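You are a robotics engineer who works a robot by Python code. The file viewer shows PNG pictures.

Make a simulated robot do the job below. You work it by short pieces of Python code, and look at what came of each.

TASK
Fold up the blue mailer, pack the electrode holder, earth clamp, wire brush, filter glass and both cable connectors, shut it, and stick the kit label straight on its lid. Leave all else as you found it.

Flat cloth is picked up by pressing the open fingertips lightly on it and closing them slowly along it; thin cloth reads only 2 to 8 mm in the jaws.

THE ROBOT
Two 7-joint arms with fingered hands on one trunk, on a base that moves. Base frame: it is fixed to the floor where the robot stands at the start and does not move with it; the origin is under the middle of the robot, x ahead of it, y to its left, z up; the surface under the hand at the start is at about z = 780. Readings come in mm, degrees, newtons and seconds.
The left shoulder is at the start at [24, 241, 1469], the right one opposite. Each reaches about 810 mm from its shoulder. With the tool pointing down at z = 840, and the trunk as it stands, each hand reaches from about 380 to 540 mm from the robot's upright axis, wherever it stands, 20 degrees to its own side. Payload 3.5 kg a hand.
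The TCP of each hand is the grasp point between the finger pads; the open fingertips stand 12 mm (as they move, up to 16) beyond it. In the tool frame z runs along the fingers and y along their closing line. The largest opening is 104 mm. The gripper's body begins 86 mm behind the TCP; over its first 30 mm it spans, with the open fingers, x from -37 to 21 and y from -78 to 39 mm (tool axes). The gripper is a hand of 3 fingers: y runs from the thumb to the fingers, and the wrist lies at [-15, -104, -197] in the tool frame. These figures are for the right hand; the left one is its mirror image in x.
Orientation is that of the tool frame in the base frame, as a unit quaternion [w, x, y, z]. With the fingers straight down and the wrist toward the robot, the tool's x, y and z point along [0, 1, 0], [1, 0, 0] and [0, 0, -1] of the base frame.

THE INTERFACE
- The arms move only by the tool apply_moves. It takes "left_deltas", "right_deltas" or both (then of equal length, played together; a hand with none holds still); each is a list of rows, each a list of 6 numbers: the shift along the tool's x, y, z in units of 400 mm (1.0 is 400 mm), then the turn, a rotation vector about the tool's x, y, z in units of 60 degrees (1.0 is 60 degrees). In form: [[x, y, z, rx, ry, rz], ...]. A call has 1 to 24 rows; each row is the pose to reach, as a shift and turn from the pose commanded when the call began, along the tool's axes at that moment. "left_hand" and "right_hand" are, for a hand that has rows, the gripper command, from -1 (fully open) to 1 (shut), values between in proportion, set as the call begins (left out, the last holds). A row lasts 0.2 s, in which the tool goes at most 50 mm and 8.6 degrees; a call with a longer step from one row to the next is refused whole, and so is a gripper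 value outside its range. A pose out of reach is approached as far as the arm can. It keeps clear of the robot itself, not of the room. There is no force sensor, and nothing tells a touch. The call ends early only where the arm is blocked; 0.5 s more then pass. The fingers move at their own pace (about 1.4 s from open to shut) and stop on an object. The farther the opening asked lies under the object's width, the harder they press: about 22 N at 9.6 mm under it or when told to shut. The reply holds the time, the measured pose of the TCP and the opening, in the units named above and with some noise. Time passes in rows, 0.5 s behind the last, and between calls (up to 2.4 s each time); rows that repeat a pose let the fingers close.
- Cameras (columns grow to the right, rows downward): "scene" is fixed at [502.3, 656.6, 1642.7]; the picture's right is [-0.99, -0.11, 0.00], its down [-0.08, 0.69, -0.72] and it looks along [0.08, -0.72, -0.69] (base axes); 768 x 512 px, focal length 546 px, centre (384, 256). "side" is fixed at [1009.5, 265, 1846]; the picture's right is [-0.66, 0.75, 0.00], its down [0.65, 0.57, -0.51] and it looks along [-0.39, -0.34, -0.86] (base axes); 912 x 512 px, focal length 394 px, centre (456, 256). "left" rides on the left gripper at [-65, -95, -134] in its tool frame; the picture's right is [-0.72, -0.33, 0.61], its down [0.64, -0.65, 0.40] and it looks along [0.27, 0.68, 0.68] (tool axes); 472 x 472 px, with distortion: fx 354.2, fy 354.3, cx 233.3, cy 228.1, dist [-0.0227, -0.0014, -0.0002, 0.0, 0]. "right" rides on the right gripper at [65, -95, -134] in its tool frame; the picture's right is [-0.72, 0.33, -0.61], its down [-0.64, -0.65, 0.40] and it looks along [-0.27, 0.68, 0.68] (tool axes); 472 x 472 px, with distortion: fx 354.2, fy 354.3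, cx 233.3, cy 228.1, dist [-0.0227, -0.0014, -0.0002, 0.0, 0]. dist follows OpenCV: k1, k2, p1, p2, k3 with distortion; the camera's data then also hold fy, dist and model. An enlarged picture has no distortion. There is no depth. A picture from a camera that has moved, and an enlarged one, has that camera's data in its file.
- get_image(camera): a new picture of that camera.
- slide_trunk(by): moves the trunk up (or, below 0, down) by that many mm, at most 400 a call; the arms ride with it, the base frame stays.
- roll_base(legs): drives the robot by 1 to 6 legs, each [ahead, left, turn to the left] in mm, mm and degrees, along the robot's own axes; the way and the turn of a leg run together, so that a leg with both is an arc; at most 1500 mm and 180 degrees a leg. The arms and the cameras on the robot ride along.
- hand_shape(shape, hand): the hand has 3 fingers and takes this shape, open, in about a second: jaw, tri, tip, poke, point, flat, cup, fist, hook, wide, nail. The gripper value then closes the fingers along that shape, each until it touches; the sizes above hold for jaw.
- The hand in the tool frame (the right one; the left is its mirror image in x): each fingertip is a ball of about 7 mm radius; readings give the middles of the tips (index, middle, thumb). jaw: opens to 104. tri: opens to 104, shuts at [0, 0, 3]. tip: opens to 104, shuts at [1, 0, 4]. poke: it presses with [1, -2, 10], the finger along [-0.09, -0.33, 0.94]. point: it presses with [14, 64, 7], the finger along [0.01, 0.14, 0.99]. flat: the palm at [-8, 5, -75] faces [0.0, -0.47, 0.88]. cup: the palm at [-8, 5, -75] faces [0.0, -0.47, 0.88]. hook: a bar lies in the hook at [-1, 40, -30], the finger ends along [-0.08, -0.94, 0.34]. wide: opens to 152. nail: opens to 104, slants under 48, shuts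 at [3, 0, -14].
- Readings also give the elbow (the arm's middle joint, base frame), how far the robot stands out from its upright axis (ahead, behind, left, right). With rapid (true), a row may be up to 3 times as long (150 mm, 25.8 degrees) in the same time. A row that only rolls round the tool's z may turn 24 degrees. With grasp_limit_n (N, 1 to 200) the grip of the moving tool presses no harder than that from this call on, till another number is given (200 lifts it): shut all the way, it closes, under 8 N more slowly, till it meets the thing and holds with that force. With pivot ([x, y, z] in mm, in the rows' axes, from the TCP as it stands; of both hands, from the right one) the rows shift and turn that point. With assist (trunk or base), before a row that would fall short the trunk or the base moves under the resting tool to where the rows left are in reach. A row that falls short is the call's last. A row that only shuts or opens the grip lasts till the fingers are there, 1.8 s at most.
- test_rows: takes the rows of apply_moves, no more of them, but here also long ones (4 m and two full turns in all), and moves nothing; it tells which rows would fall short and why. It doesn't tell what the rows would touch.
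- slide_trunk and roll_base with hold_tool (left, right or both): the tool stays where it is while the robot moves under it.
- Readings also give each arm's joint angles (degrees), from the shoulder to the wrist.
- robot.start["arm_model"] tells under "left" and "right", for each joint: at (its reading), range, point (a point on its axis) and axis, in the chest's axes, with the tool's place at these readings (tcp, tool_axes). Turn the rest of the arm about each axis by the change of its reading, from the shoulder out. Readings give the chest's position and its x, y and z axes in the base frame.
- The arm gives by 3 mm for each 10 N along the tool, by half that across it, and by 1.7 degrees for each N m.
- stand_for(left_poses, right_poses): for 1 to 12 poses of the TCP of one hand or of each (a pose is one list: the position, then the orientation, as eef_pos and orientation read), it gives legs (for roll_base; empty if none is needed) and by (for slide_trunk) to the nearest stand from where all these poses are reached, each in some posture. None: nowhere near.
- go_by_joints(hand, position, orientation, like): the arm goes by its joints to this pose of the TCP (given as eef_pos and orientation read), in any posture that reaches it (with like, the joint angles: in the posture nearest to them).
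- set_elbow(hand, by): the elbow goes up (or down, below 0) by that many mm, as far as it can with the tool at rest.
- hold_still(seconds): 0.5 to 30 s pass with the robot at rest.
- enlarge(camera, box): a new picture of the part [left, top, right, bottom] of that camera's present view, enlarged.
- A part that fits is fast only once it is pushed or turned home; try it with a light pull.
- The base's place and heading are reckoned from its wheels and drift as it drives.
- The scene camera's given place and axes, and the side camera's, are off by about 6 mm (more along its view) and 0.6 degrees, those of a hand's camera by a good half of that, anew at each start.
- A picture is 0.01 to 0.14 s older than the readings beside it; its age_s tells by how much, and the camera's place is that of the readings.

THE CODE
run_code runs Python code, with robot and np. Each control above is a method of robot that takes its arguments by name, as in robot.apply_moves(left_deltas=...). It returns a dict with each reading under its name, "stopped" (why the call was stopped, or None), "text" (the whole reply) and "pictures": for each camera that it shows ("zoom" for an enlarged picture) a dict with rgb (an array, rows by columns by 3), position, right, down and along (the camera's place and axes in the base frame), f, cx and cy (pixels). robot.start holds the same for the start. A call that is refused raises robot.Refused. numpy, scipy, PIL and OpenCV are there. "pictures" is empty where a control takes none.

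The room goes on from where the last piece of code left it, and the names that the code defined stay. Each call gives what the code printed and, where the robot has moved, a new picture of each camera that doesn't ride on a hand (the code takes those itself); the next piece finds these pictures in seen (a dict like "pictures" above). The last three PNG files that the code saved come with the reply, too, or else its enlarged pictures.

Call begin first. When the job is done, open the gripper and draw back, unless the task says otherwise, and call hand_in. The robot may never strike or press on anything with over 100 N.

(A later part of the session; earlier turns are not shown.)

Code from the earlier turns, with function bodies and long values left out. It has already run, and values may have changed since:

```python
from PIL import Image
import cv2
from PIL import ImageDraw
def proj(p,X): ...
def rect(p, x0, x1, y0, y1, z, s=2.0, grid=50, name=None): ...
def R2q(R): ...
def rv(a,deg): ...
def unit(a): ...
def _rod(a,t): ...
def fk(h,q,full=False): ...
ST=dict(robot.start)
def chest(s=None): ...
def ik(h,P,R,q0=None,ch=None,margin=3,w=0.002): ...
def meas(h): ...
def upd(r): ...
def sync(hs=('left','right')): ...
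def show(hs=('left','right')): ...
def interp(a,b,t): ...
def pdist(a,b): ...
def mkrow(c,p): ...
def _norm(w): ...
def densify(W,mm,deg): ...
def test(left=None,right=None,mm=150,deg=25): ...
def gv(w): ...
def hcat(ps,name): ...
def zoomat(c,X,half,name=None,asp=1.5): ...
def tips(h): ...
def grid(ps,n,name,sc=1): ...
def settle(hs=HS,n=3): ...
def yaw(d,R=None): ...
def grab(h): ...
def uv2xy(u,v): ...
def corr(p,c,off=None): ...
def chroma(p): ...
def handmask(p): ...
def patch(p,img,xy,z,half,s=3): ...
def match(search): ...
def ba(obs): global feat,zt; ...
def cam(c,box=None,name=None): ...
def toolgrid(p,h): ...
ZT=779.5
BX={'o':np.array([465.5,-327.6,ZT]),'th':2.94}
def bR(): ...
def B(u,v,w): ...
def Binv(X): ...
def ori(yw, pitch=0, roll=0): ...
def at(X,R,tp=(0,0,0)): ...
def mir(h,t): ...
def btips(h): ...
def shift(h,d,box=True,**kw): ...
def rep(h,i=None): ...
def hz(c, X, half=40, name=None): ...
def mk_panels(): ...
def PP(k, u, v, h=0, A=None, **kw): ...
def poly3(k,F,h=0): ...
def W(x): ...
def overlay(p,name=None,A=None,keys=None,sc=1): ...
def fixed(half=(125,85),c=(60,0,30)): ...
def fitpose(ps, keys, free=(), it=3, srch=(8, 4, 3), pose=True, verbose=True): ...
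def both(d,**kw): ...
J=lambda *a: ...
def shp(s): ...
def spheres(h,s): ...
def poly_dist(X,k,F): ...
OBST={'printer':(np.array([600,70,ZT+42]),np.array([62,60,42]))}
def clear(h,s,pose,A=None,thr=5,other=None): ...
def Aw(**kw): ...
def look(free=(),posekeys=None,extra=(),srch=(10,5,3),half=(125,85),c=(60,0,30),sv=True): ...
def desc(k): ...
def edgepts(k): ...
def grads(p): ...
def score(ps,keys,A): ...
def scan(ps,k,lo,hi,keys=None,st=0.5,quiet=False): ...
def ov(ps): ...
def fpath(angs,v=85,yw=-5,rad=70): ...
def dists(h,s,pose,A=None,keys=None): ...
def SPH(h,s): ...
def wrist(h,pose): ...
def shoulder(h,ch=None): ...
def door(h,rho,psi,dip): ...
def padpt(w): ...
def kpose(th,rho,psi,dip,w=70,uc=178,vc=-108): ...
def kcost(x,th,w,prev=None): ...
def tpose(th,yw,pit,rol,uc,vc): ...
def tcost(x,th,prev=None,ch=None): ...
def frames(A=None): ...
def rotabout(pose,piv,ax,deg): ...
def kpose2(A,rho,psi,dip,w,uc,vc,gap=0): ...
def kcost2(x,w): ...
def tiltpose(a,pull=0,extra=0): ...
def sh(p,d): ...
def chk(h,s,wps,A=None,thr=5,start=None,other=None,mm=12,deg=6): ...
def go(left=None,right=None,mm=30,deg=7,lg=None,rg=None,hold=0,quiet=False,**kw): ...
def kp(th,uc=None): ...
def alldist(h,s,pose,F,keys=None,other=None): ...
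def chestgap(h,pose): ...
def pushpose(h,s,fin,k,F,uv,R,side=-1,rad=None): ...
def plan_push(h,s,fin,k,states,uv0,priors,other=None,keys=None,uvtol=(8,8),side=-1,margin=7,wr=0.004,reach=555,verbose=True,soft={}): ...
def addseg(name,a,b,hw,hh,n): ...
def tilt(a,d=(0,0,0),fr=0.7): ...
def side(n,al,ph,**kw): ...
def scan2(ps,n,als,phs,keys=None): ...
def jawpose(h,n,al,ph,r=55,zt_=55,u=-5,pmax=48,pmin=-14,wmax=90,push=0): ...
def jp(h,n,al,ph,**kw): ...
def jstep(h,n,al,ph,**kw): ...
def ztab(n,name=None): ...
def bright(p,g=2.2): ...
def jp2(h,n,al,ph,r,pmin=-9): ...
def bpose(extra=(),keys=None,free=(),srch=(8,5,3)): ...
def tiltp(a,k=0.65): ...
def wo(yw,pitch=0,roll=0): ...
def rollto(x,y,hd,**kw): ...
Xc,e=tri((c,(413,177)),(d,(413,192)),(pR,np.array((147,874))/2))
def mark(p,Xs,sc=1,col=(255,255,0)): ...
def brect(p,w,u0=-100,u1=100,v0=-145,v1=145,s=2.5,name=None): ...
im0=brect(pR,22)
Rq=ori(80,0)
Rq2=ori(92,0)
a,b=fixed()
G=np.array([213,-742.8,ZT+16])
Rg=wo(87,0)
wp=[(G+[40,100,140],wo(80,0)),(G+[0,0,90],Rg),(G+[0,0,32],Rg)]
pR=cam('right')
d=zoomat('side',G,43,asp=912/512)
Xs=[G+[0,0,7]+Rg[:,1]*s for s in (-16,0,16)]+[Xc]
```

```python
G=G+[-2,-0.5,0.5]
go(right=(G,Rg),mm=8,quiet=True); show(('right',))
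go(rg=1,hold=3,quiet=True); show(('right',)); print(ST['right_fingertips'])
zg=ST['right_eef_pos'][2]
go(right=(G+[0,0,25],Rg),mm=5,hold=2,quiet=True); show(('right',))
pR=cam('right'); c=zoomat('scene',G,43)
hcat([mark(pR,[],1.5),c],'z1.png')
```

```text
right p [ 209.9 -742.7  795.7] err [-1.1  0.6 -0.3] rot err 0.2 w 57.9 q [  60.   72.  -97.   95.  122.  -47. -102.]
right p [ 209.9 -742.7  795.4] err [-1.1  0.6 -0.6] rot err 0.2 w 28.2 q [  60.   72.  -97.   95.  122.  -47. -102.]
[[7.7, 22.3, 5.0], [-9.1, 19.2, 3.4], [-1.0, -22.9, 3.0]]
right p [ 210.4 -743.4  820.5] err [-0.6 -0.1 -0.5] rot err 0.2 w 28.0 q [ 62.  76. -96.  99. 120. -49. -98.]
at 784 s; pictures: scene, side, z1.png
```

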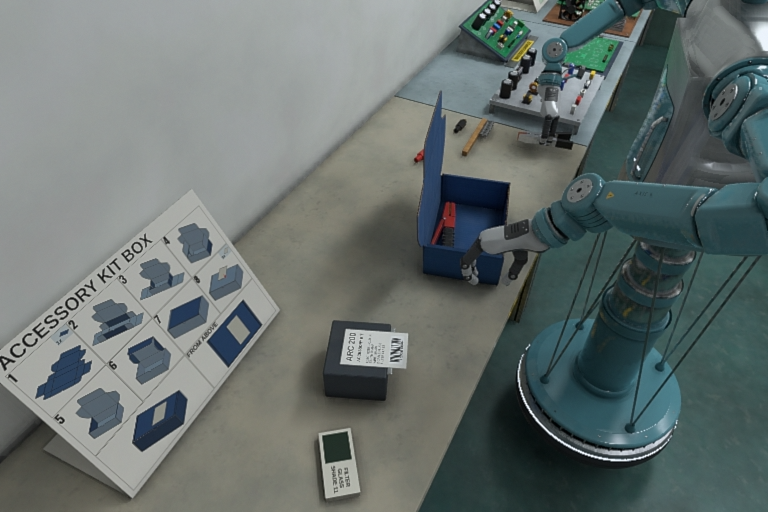

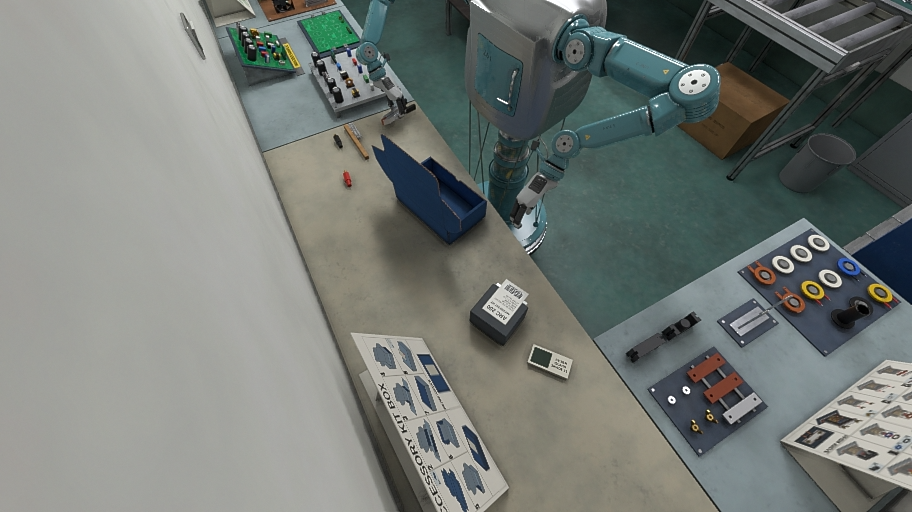

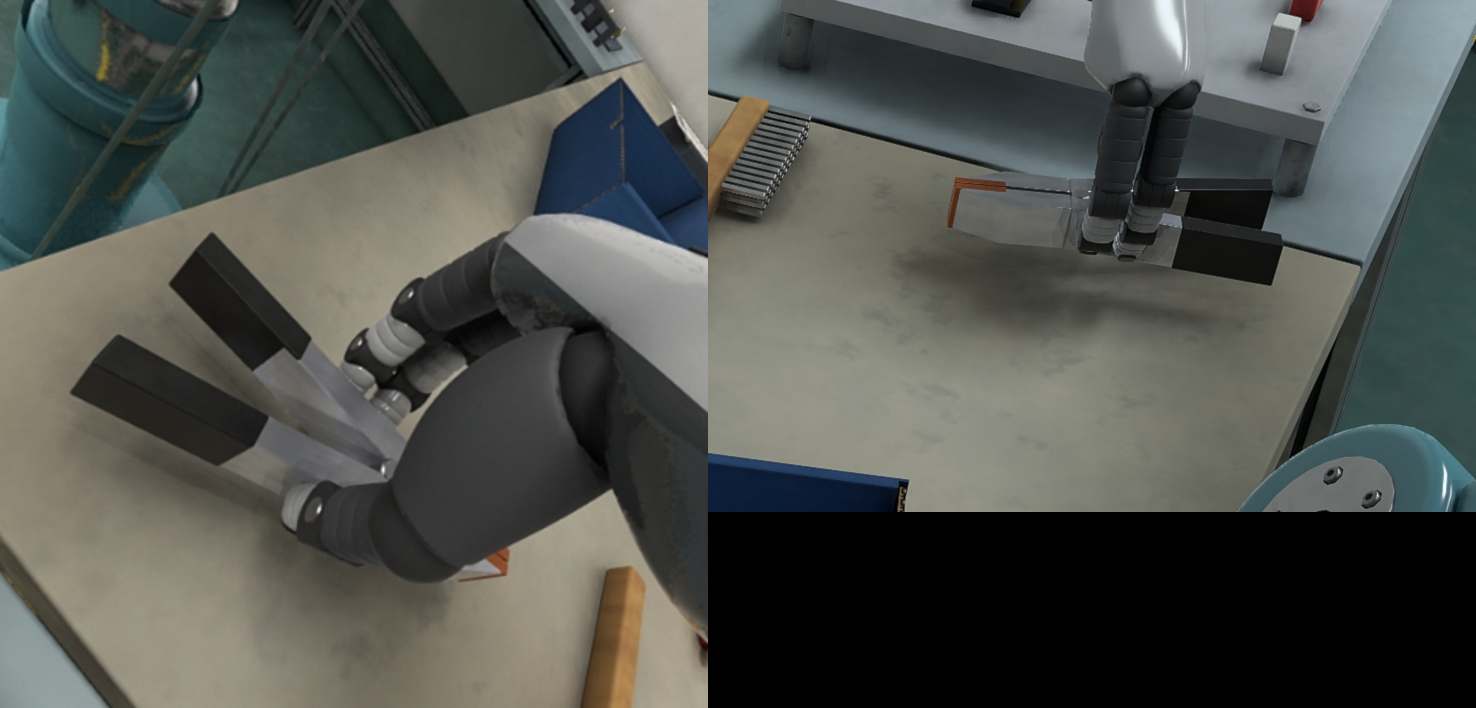

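```python
hz_=zg-ZT; Rp=ori(0,0)
wp=[(G+[20,30,105],wo(82,0)),(B(-60,-250,128),ori(45,0)),(B(-20,-90,128),ori(10,0)),(B(-20,-30,125),Rp),(B(-20,-30,50),Rp)]
pl_=(B(-20,-30,hz_+3.5),Rp)
chk('right',28,wp+[pl_],thr=6); test(right=wp+[pl_])
go(right=wp[:4],mm=20,deg=6,quiet=True); show(('right',))
go(right=wp[4],mm=12,quiet=True); rep('right')
p1=cam('right')
go(right=pl_,mm=6,quiet=True); rep('right')
go(rg=gv(38),hold=2,quiet=True); rep('right')
go(right=[(B(-19,-30,50),Rp),(B(-15,-30,130),Rp)],mm=12,quiet=True)
go(right=(B(-30,-120,150),ori(60,0)),quiet=True)
pR=cam('right'); a,b=fixed()
fitpose([a,b],['base','F','SR','TR','SL','TL','K'])
hcat([brect(pR,22),overlay(p1)],'z1.png')
```

```text
n 53 reach 477 {'i3-base': (5.9, 52), 't3-base': (5.7, 52)}
every row is in reach
right fingertips at the last pose, as now bent (base frame): [[418.0, -349.0, 795.0], [414.0, -366.0, 795.0], [372.0, -351.0, 796.0]]
right p [ 394.1 -354.5  905.6] err [-2.3 -0.5  1.1] rot err 0.2 w 27.1 q [ 62.   2. -85.  97.  20. -94.  83.]
right err [-1.   0.9 -1.4] tips [  1.  -22.7  44.2] [ -0.9 -39.4  44.6] [-44.4 -28.9  45.2] w 27.1
right err [-0.5  0.8  0. ] tips [  1.4 -22.9  15. ] [ -0.5 -39.6  15.4] [-43.9 -29.   16. ] w 27.1
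right err [-0.3  0.4 -0.1] tips [  5.2 -23.9  15.4] [  5.3 -41.4  15.4] [-46.5 -29.3  16.5] w 37.2
n 264 med 0.70 o [ 419.  -326.2  779.5] th -5.36 {}
at 800 s; pictures: scene, side, z1.png
```

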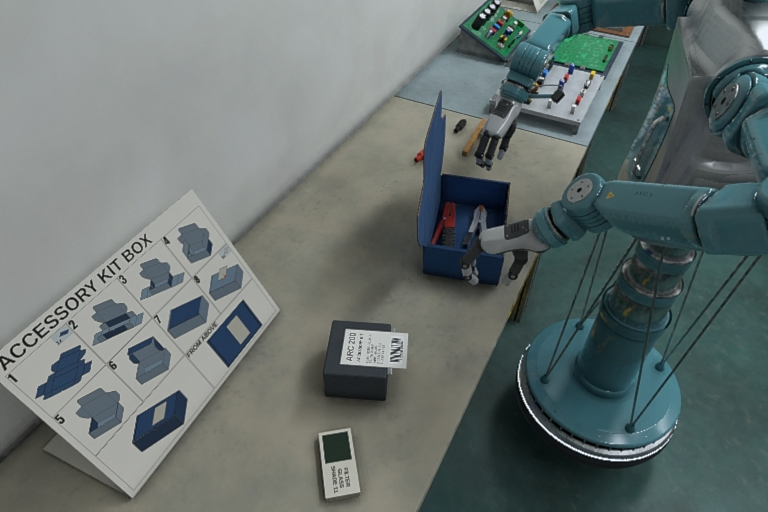

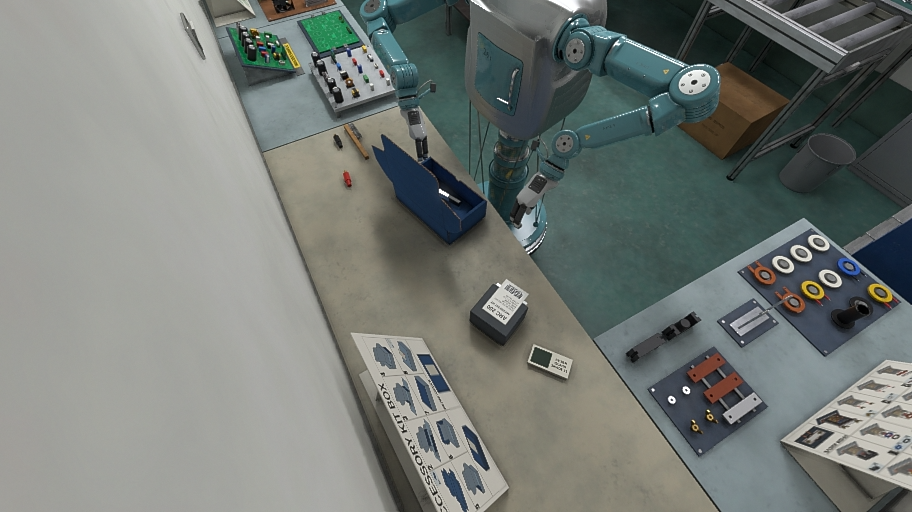

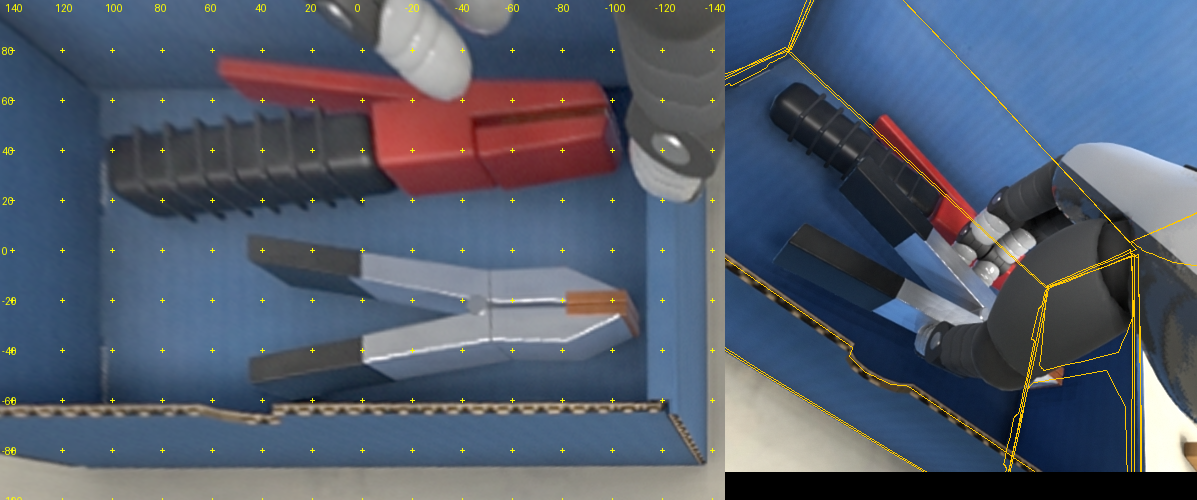

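```python
wp=[(np.array([350,-600,930.]),wo(25,0)),(np.array([385,-800,915.]),wo(-16,0))]
test(right=wp)
go(right=wp,rg=gv(42))
pR=cam('right'); d=zoomat('side',np.array([450,-760,790.]),43,asp=912/512); c=zoomat('scene',np.array([450,-760,790.]),43)
hcat([c,d],'z2.png')
ims=[rect(p,330,590,-900,-600,z,s=2.5,grid=20) for p,z in ((pR,795),(d,795))]
hcat(ims,'z1.png'); mark(pR,[],1.5).save('z3.png')
```

```text
every row is in reach
right fingertips at the last pose, as now bent (base frame): [[410.0, -802.0, 911.0], [406.0, -818.0, 911.0], [358.0, -793.0, 912.0]]
right p [ 383.7 -798.6  915.4] err [-1.3  1.4  0.4] rot err 0.4 w 40.2 q [ 65.  71. -79. 109.  42. -53.  60.]
at 803 s; pictures: scene, side, z2.png, z1.png, z3.png
```

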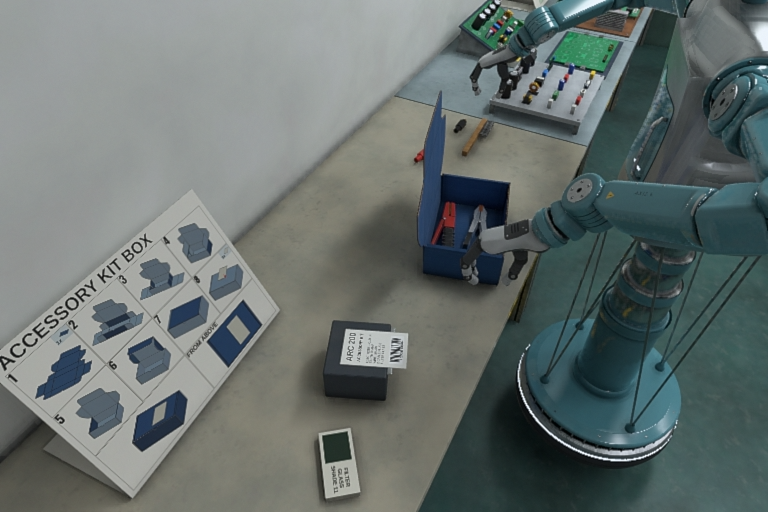

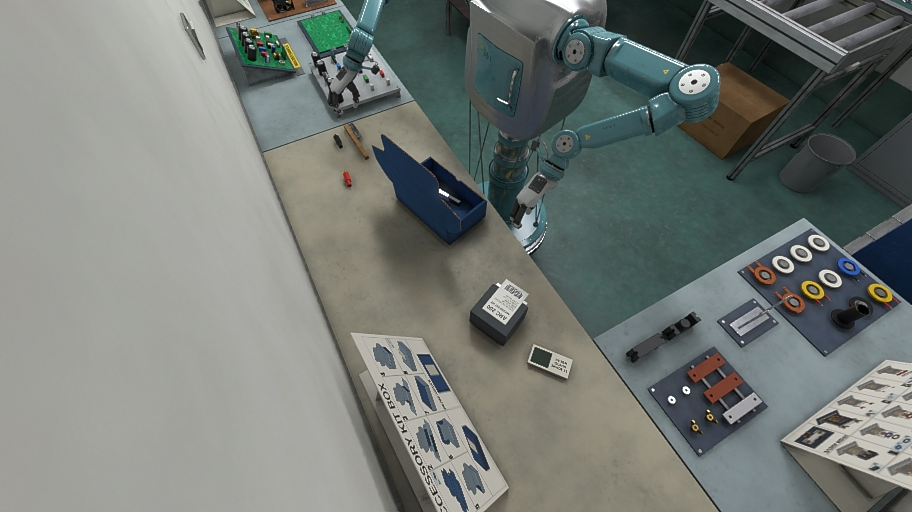

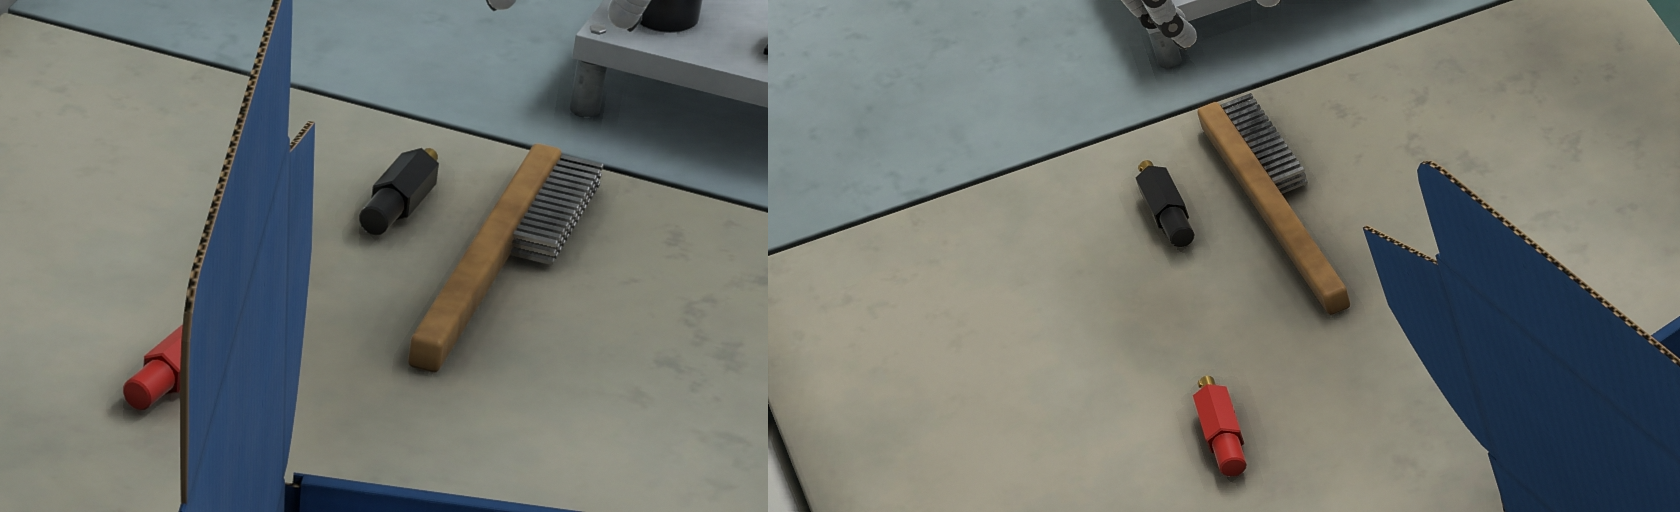

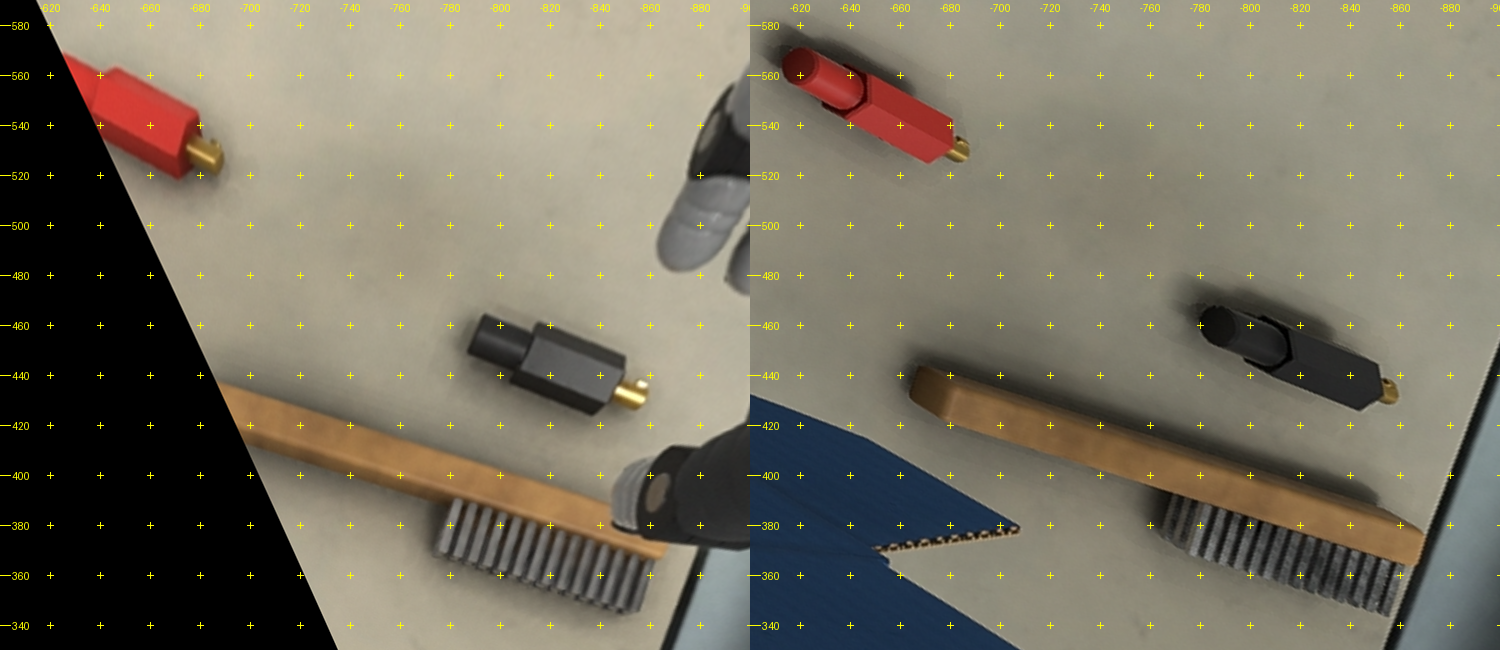

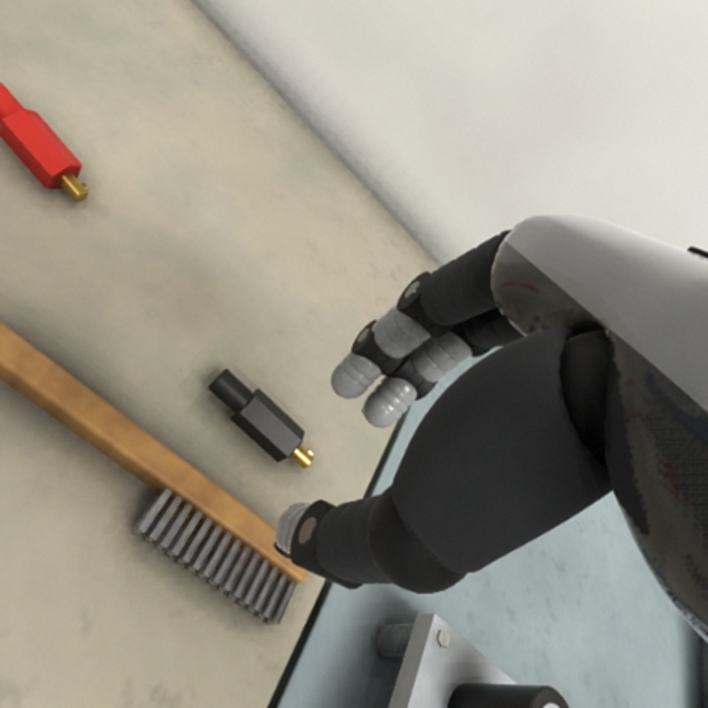

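```python
for k in list(OBST):
    if k.startswith('brush'): del OBST[k]
OBST['black']=(np.array([447,-820,790.]),np.array([18,36,11]))
G=np.array([403,-766.5,ZT+14]); Rg=wo(-17,0)
wp=[(G+[0,0,70],Rg),(G+[0,0,28],Rg)]
chk('right',34,wp+[(G,Rg)],thr=8)
go(right=wp[0],rg=gv(34),quiet=True); go(right=wp[1],mm=12,quiet=True); show(('right',))
p1=cam('right'); Xs=[G+[0,0,4]+Rg[:,1]*s for s in (-7,7)]
go(right=(G,Rg),mm=7,quiet=True); show(('right',))
go(rg=1,hold=3,quiet=True); show(('right',)); print(ST['right_fingertips'])
zg=ST['right_eef_pos'][2]
go(right=(G+[0,0,30],Rg),mm=6,hold=2,quiet=True); show(('right',))
pR=cam('right'); c=zoomat('scene',G,43)
hcat([mark(p1,Xs,1),mark(pR,[],1),c],'z1.png')
```

```text
n 13 reach 444 {'m3-black': (-7.5, 12), 'm2-black': (-7.5, 12), 'i3-table': (3.5, 12), 'm3-table': (3.5, 12), 't3-table': (3.0, 12), 'i2-black': (7.7, 12), 'i3-black': (7.7, 12)}
right p [ 401.2 -766.7  822.8] err [-1.8 -0.2  1.3] rot err 0.3 w 34.0 q [ 56.  58. -82.  97.  27. -48.  71.]
right p [ 401.7 -765.7  792.6] err [-1.3  0.8 -0.9] rot err 0.1 w 34.0 q [ 54.  55. -82.  92.  24. -45.  72.]
right p [ 401.7 -765.8  792.8] err [-1.3  0.7 -0.7] rot err 0.2 w 9.5 q [ 54.  55. -82.  92.  24. -45.  72.]
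[[8.8, 9.6, 3.7], [-9.0, 12.0, 4.0], [0.3, -15.1, 1.8]]
right p [ 403.2 -765.1  823.4] err [ 0.2  1.4 -0.1] rot err 0.3 w 8.5 q [ 58.  58. -84.  98.  27. -49.  71.]
at 809 s; pictures: scene, side, z1.png
```

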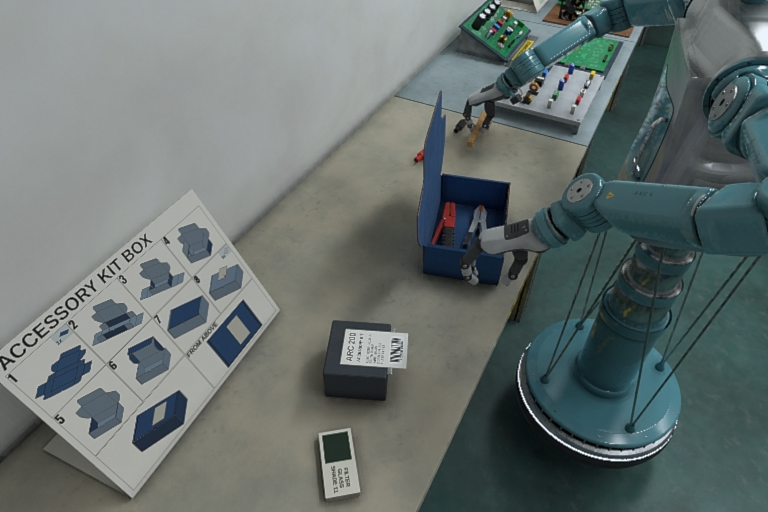

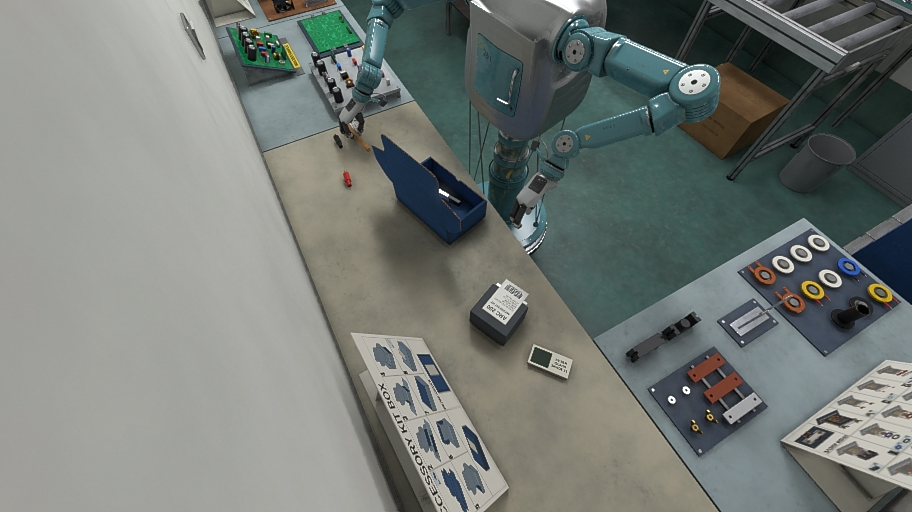

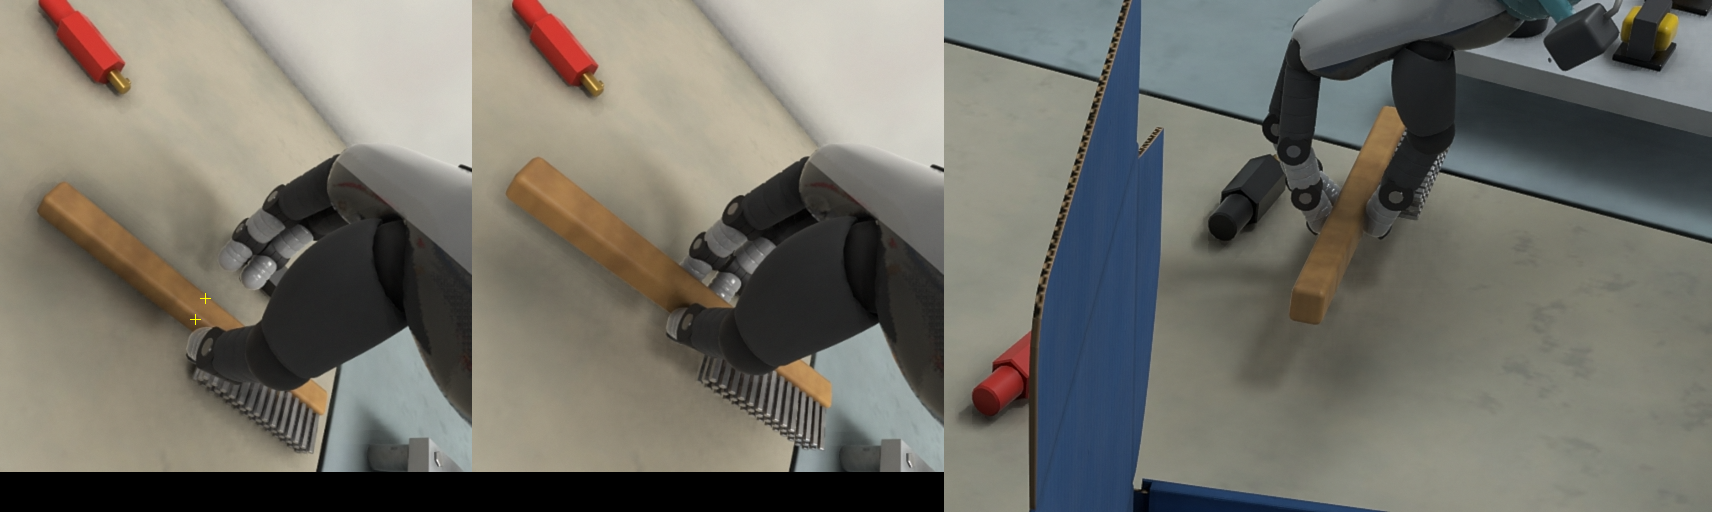

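```python
hz_=zg-ZT; Rp=ori(-6,0)
wp=[(G+[0,0,110],Rg),(B(-25,-250,130),Rp),(B(-10,8,128),Rp),(B(-4,8,60),Rp)]
chk('right',10,wp,thr=6); test(right=wp+[(B(-4,8,38),Rp)])
go(right=wp[:3],mm=22,deg=6,quiet=True); show(('right',))
go(right=wp[3],mm=12,quiet=True); rep('right')
pR=cam('right'); a,b=fixed()
hcat([brect(pR,60),brect(pR,26),],'z1.png'); hcat([overlay(pR,sc=1.2),overlay(a)],'z2.png')
```

```text
n 52 reach 496 {}
every row is in reach
right fingertips at the last pose, as now bent (base frame): [[425.0, -311.0, 814.0], [423.0, -330.0, 814.0], [400.0, -314.0, 815.0]]
right p [ 406.5 -316.5  909.4] err [-3.3  0.8  1.9] rot err 0.2 w 7.8 q [ 64.  -7. -86.  86.  21. -95.  88.]
right err [-1.9  0.  -1. ] tips [ 3.8  8.4 55. ] [ 1.8 -3.6 54.3] [-21.4   8.9  57.6] w 9.1
at 817 s; pictures: scene, side, z1.png, z2.png
```

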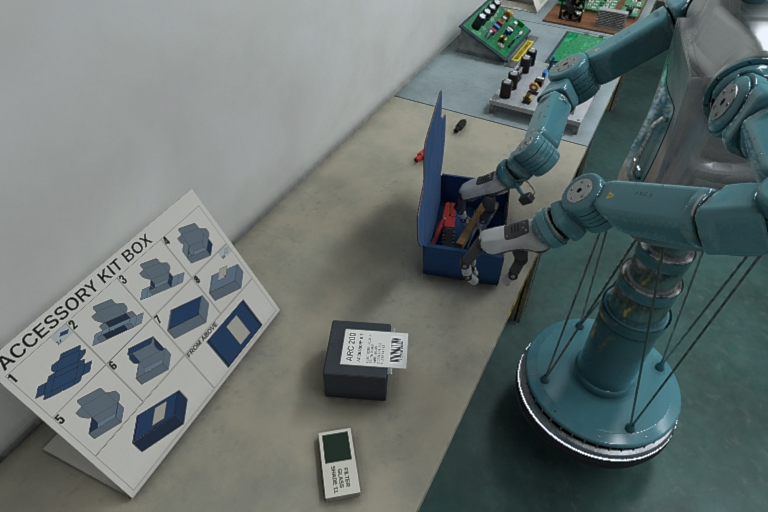

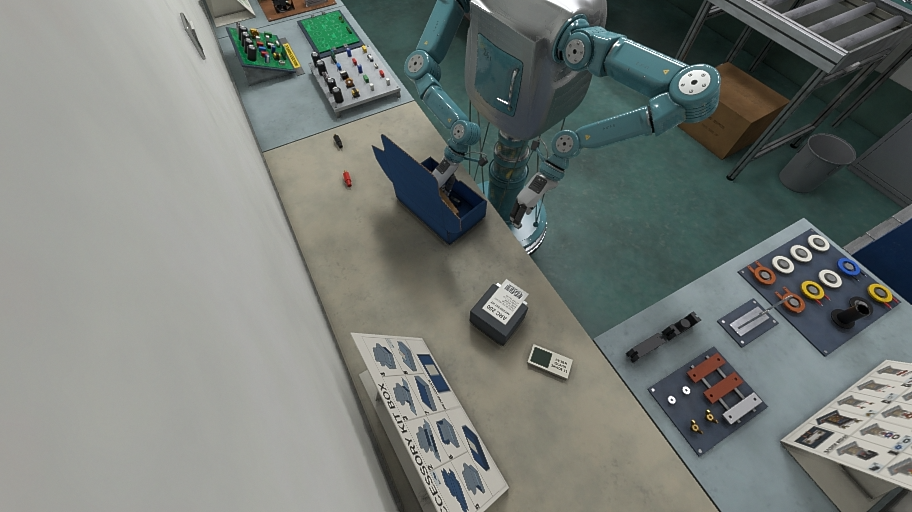

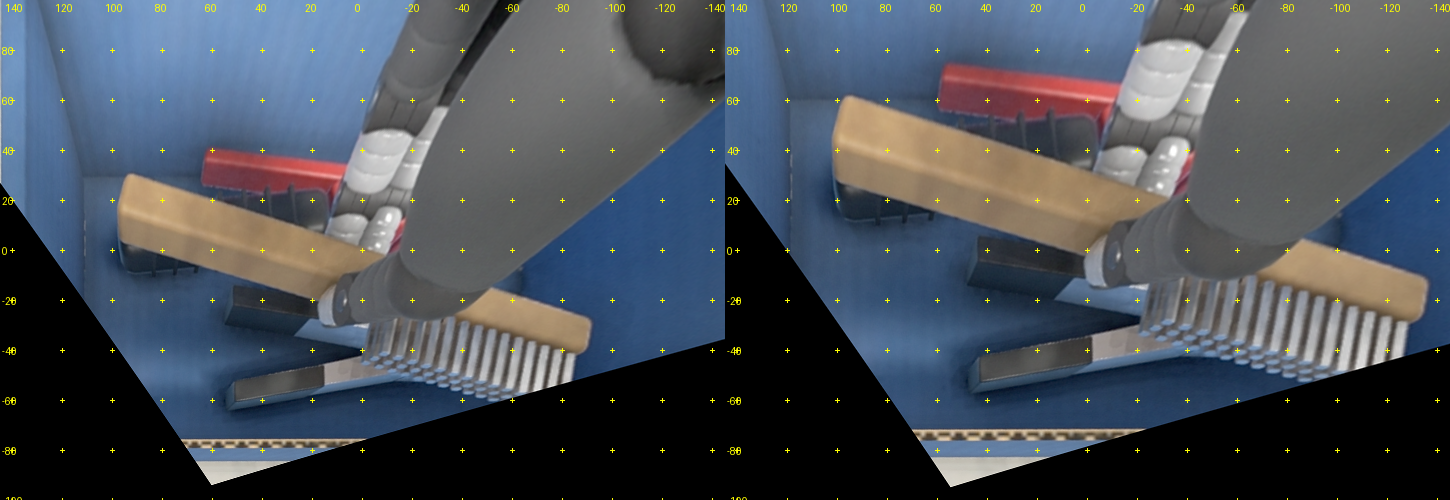

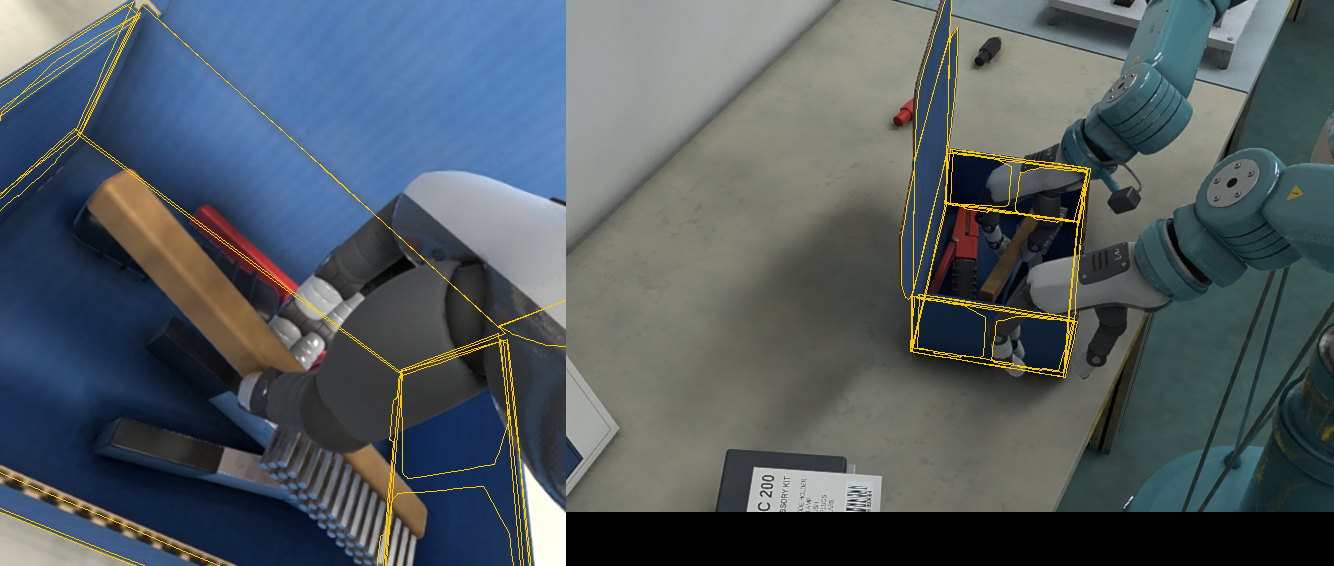

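```python
Rp=ori(2,0)
go(right=(B(1,8,58),Rp),mm=6,deg=4,quiet=True); rep('right')
p1=cam('right')
go(right=(B(1,8,hz_+26.5),Rp),mm=5,quiet=True); rep('right')
p2=cam('right')
hcat([brect(p1,60),brect(p2,42)],'z1.png')
```

```text
right err [-1.5 -0.3 -0.7] tips [ 9.1  9.1 54.8] [ 9.7 -3.4 53.2] [-15.2   4.5  53.7] w 8.7
right err [-1.  -0.1 -0.9] tips [ 9.6  9.2 36.4] [10.2 -3.3 34.8] [-14.7   4.6  35.3] w 8.7
at 819 s; pictures: scene, side, z1.png
```

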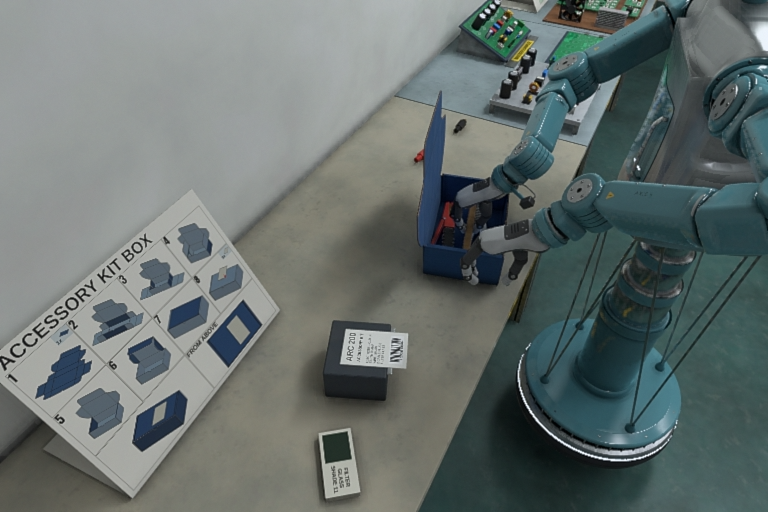

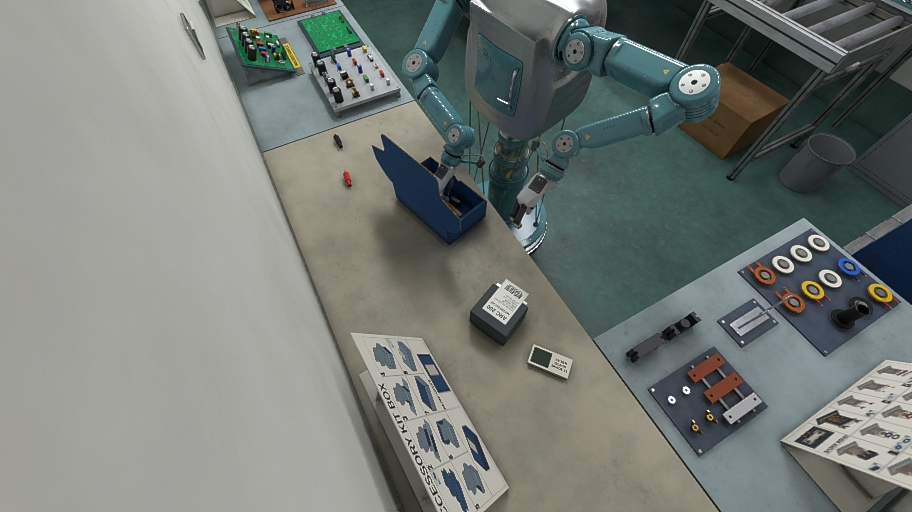

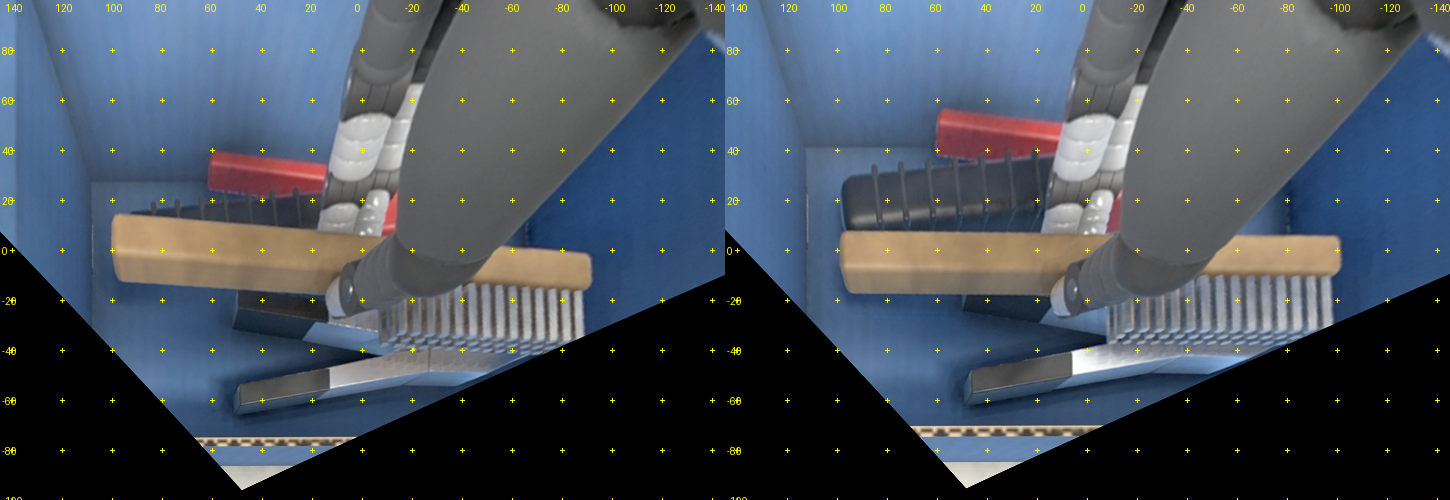

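```python
go(right=[(B(1,8,hz_+29),Rp),(B(-5,8,hz_+29),ori(-2,0)),(B(-5,8,hz_+25.5),ori(-2,0))],mm=4,quiet=True); rep('right')
Rp=ori(-2,0)
go(rg=gv(28),hold=2,quiet=True); rep('right')
go(right=[(B(-5,8,70),Rp),(B(-10,0,135),Rp)],mm=12,quiet=True)
go(right=(B(-30,-120,150),ori(60,0)),quiet=True)
pR=cam('right'); a,b=fixed()
fitpose([a,b],['base','F','SR','TR','SL','TL','K'])
hcat([brect(pR,42),overlay(a)],'z1.png')
```

```text
right err [-0.5 -0.4  0.9] tips [ 5.5 17.6 35.6] [ 7.2 -3.3 36.1] [-18.8   6.2  38. ] w 8.1
right err [-0.6 -0.7  0.5] tips [15.8 13.  35.5] [15.1 -4.2 35.3] [-27.6   7.6  36.1] w 29.6
n 276 med 0.60 o [ 418.9 -326.5  779.5] th -5.36 {}
at 826 s; pictures: scene, side, z1.png
```

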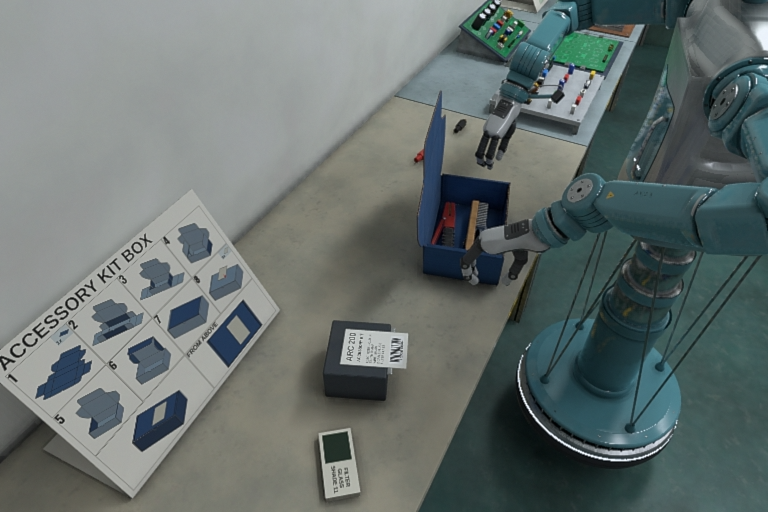

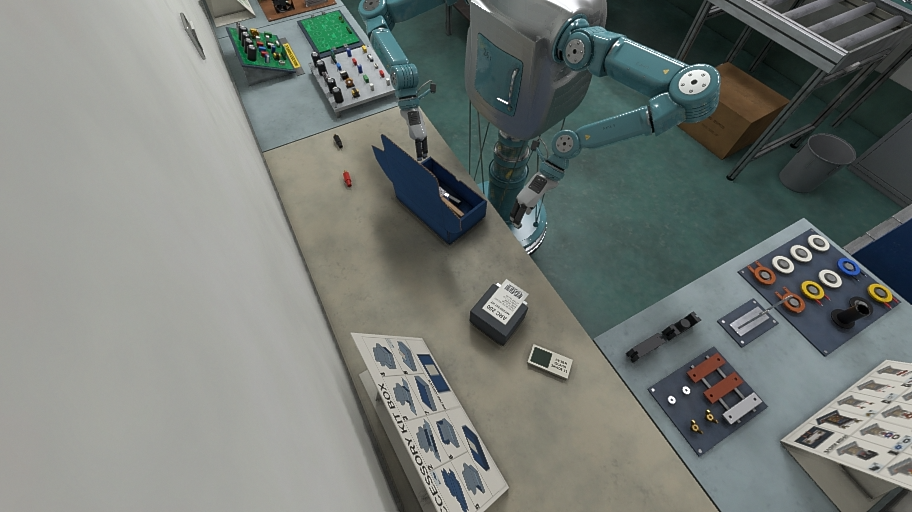

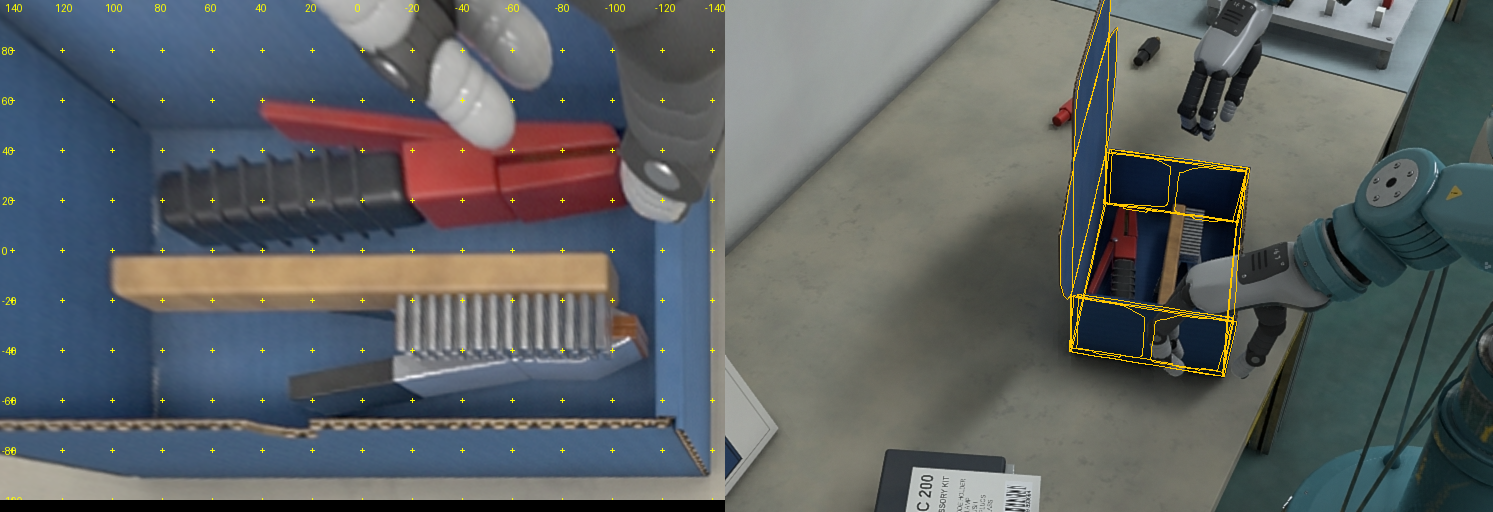

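```python
ITEMS={'hhead':((34,66),(-100,-5),(3,28)),'hhand':((25,55),(-5,100),(3,31)),'lever':((58,78),(-30,60),(3,25)),'bar':((-16,-2),(-98,100),(25,43)),'bris':((-40,-16),(-98,-12),(26,42)),'cjaw':((-35,-7),(-105,-20),(3,25)),'chand':((-52,5),(-20,45),(3,25))}
def idist(X,skip=()):
    return {k:np.linalg.norm(np.maximum(np.maximum(np.array(v)[:,0]-X,X-np.array(v)[:,1]),0),axis=-1) for k,v in ITEMS.items() if k not in skip}
def iclear(h,s,pose,thr=2):
    n,C,r=spheres(h,s); X=Binv(pose[0]+C@pose[1].T)
    return {k:round(float((d-r).min()),1) for k,d in idist(X).items() if (d-r).min()<thr}
res=[]
for roll in (-40,-25,0,25,40):
  for pit in (-15,-8,0):
    for u in (14,17,20,23):
        R=ori(0,pit,roll)
        for w in range(30,62,2):
            p=(B(u,-35,w),R)
            if iclear('right',26,p,0.5): continue
            if clear('right',26,p,None,2): continue
            com=Binv(p[0]+R@[-19,0,4]); end=Binv(p[0]+R@[-55,0,4])
            res.append((com[2].round(1),end[2].round(1),roll,pit,u,w)); break
res.sort(); print(res[:12]); print([r for r in res if r[2]==0][:4])
OBST.pop('black')
G=np.array([450.5,-806,ZT+15]); Rg=wo(-19.7,0)
wp=[(np.array([360,-620,930.]),wo(20,0)),(G+[-10,0,100],Rg),(G+[0,0,40],Rg)]
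test(right=wp+[(G,Rg)])
go(right=wp[:2],rg=gv(42),quiet=True); go(right=wp[2],mm=12,quiet=True); show(('right',))
pR=cam('right'); d=zoomat('side',np.array([450,-760,790.]),43,asp=912/512)
hcat([rect(p,400,500,-880,-760,z,s=5,grid=10) for p,z in ((pR,791),(d,791))],'z1.png')
```

```text
[(np.float64(34.8), np.float64(11.6), 40, -8, 23, 50), (np.float64(36.7), np.float64(13.6), 40, 0, 23, 52), (np.float64(36.8), np.float64(13.6), 40, -8, 14, 52), (np.float64(36.8), np.float64(13.6), 40, -8, 17, 52), (np.float64(36.8), np.float64(13.6), 40, -8, 20, 52), (np.float64(36.8), np.float64(13.7), 40, -15, 14, 52), (np.float64(36.8), np.float64(13.7), 40, -15, 17, 52), (np.float64(38.4), np.float64(23.2), 25, -8, 23, 50), (np.float64(38.5), np.float64(23.3), 25, -15, 14, 50), (np.float64(38.5), np.float64(23.3), 25, -15, 17, 50), (np.float64(38.5), np.float64(23.3), 25, -15, 20, 50), (np.float64(38.7), np.float64(15.6), 40, 0, 14, 54)]
[(np.float64(46.0), np.float64(46.0), 0, -8, 23, 50), (np.float64(46.1), np.float64(46.1), 0, -15, 14, 50), (np.float64(46.1), np.float64(46.1), 0, -15, 17, 50), (np.float64(46.1), np.float64(46.1), 0, -15, 20, 50)]
every row is in reach
right fingertips at the last pose, as now bent (base frame): [[471.0, -808.0, 790.0], [465.0, -824.0, 790.0], [429.0, -799.0, 791.0]]
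right p [ 449.4 -806.5  834.8] err [-1.1 -0.5  0.3] rot err 0.3 w 42.8 q [ 63.  54. -84.  84.  38. -44.  62.]
at 831 s; pictures: scene, side, z1.png
```

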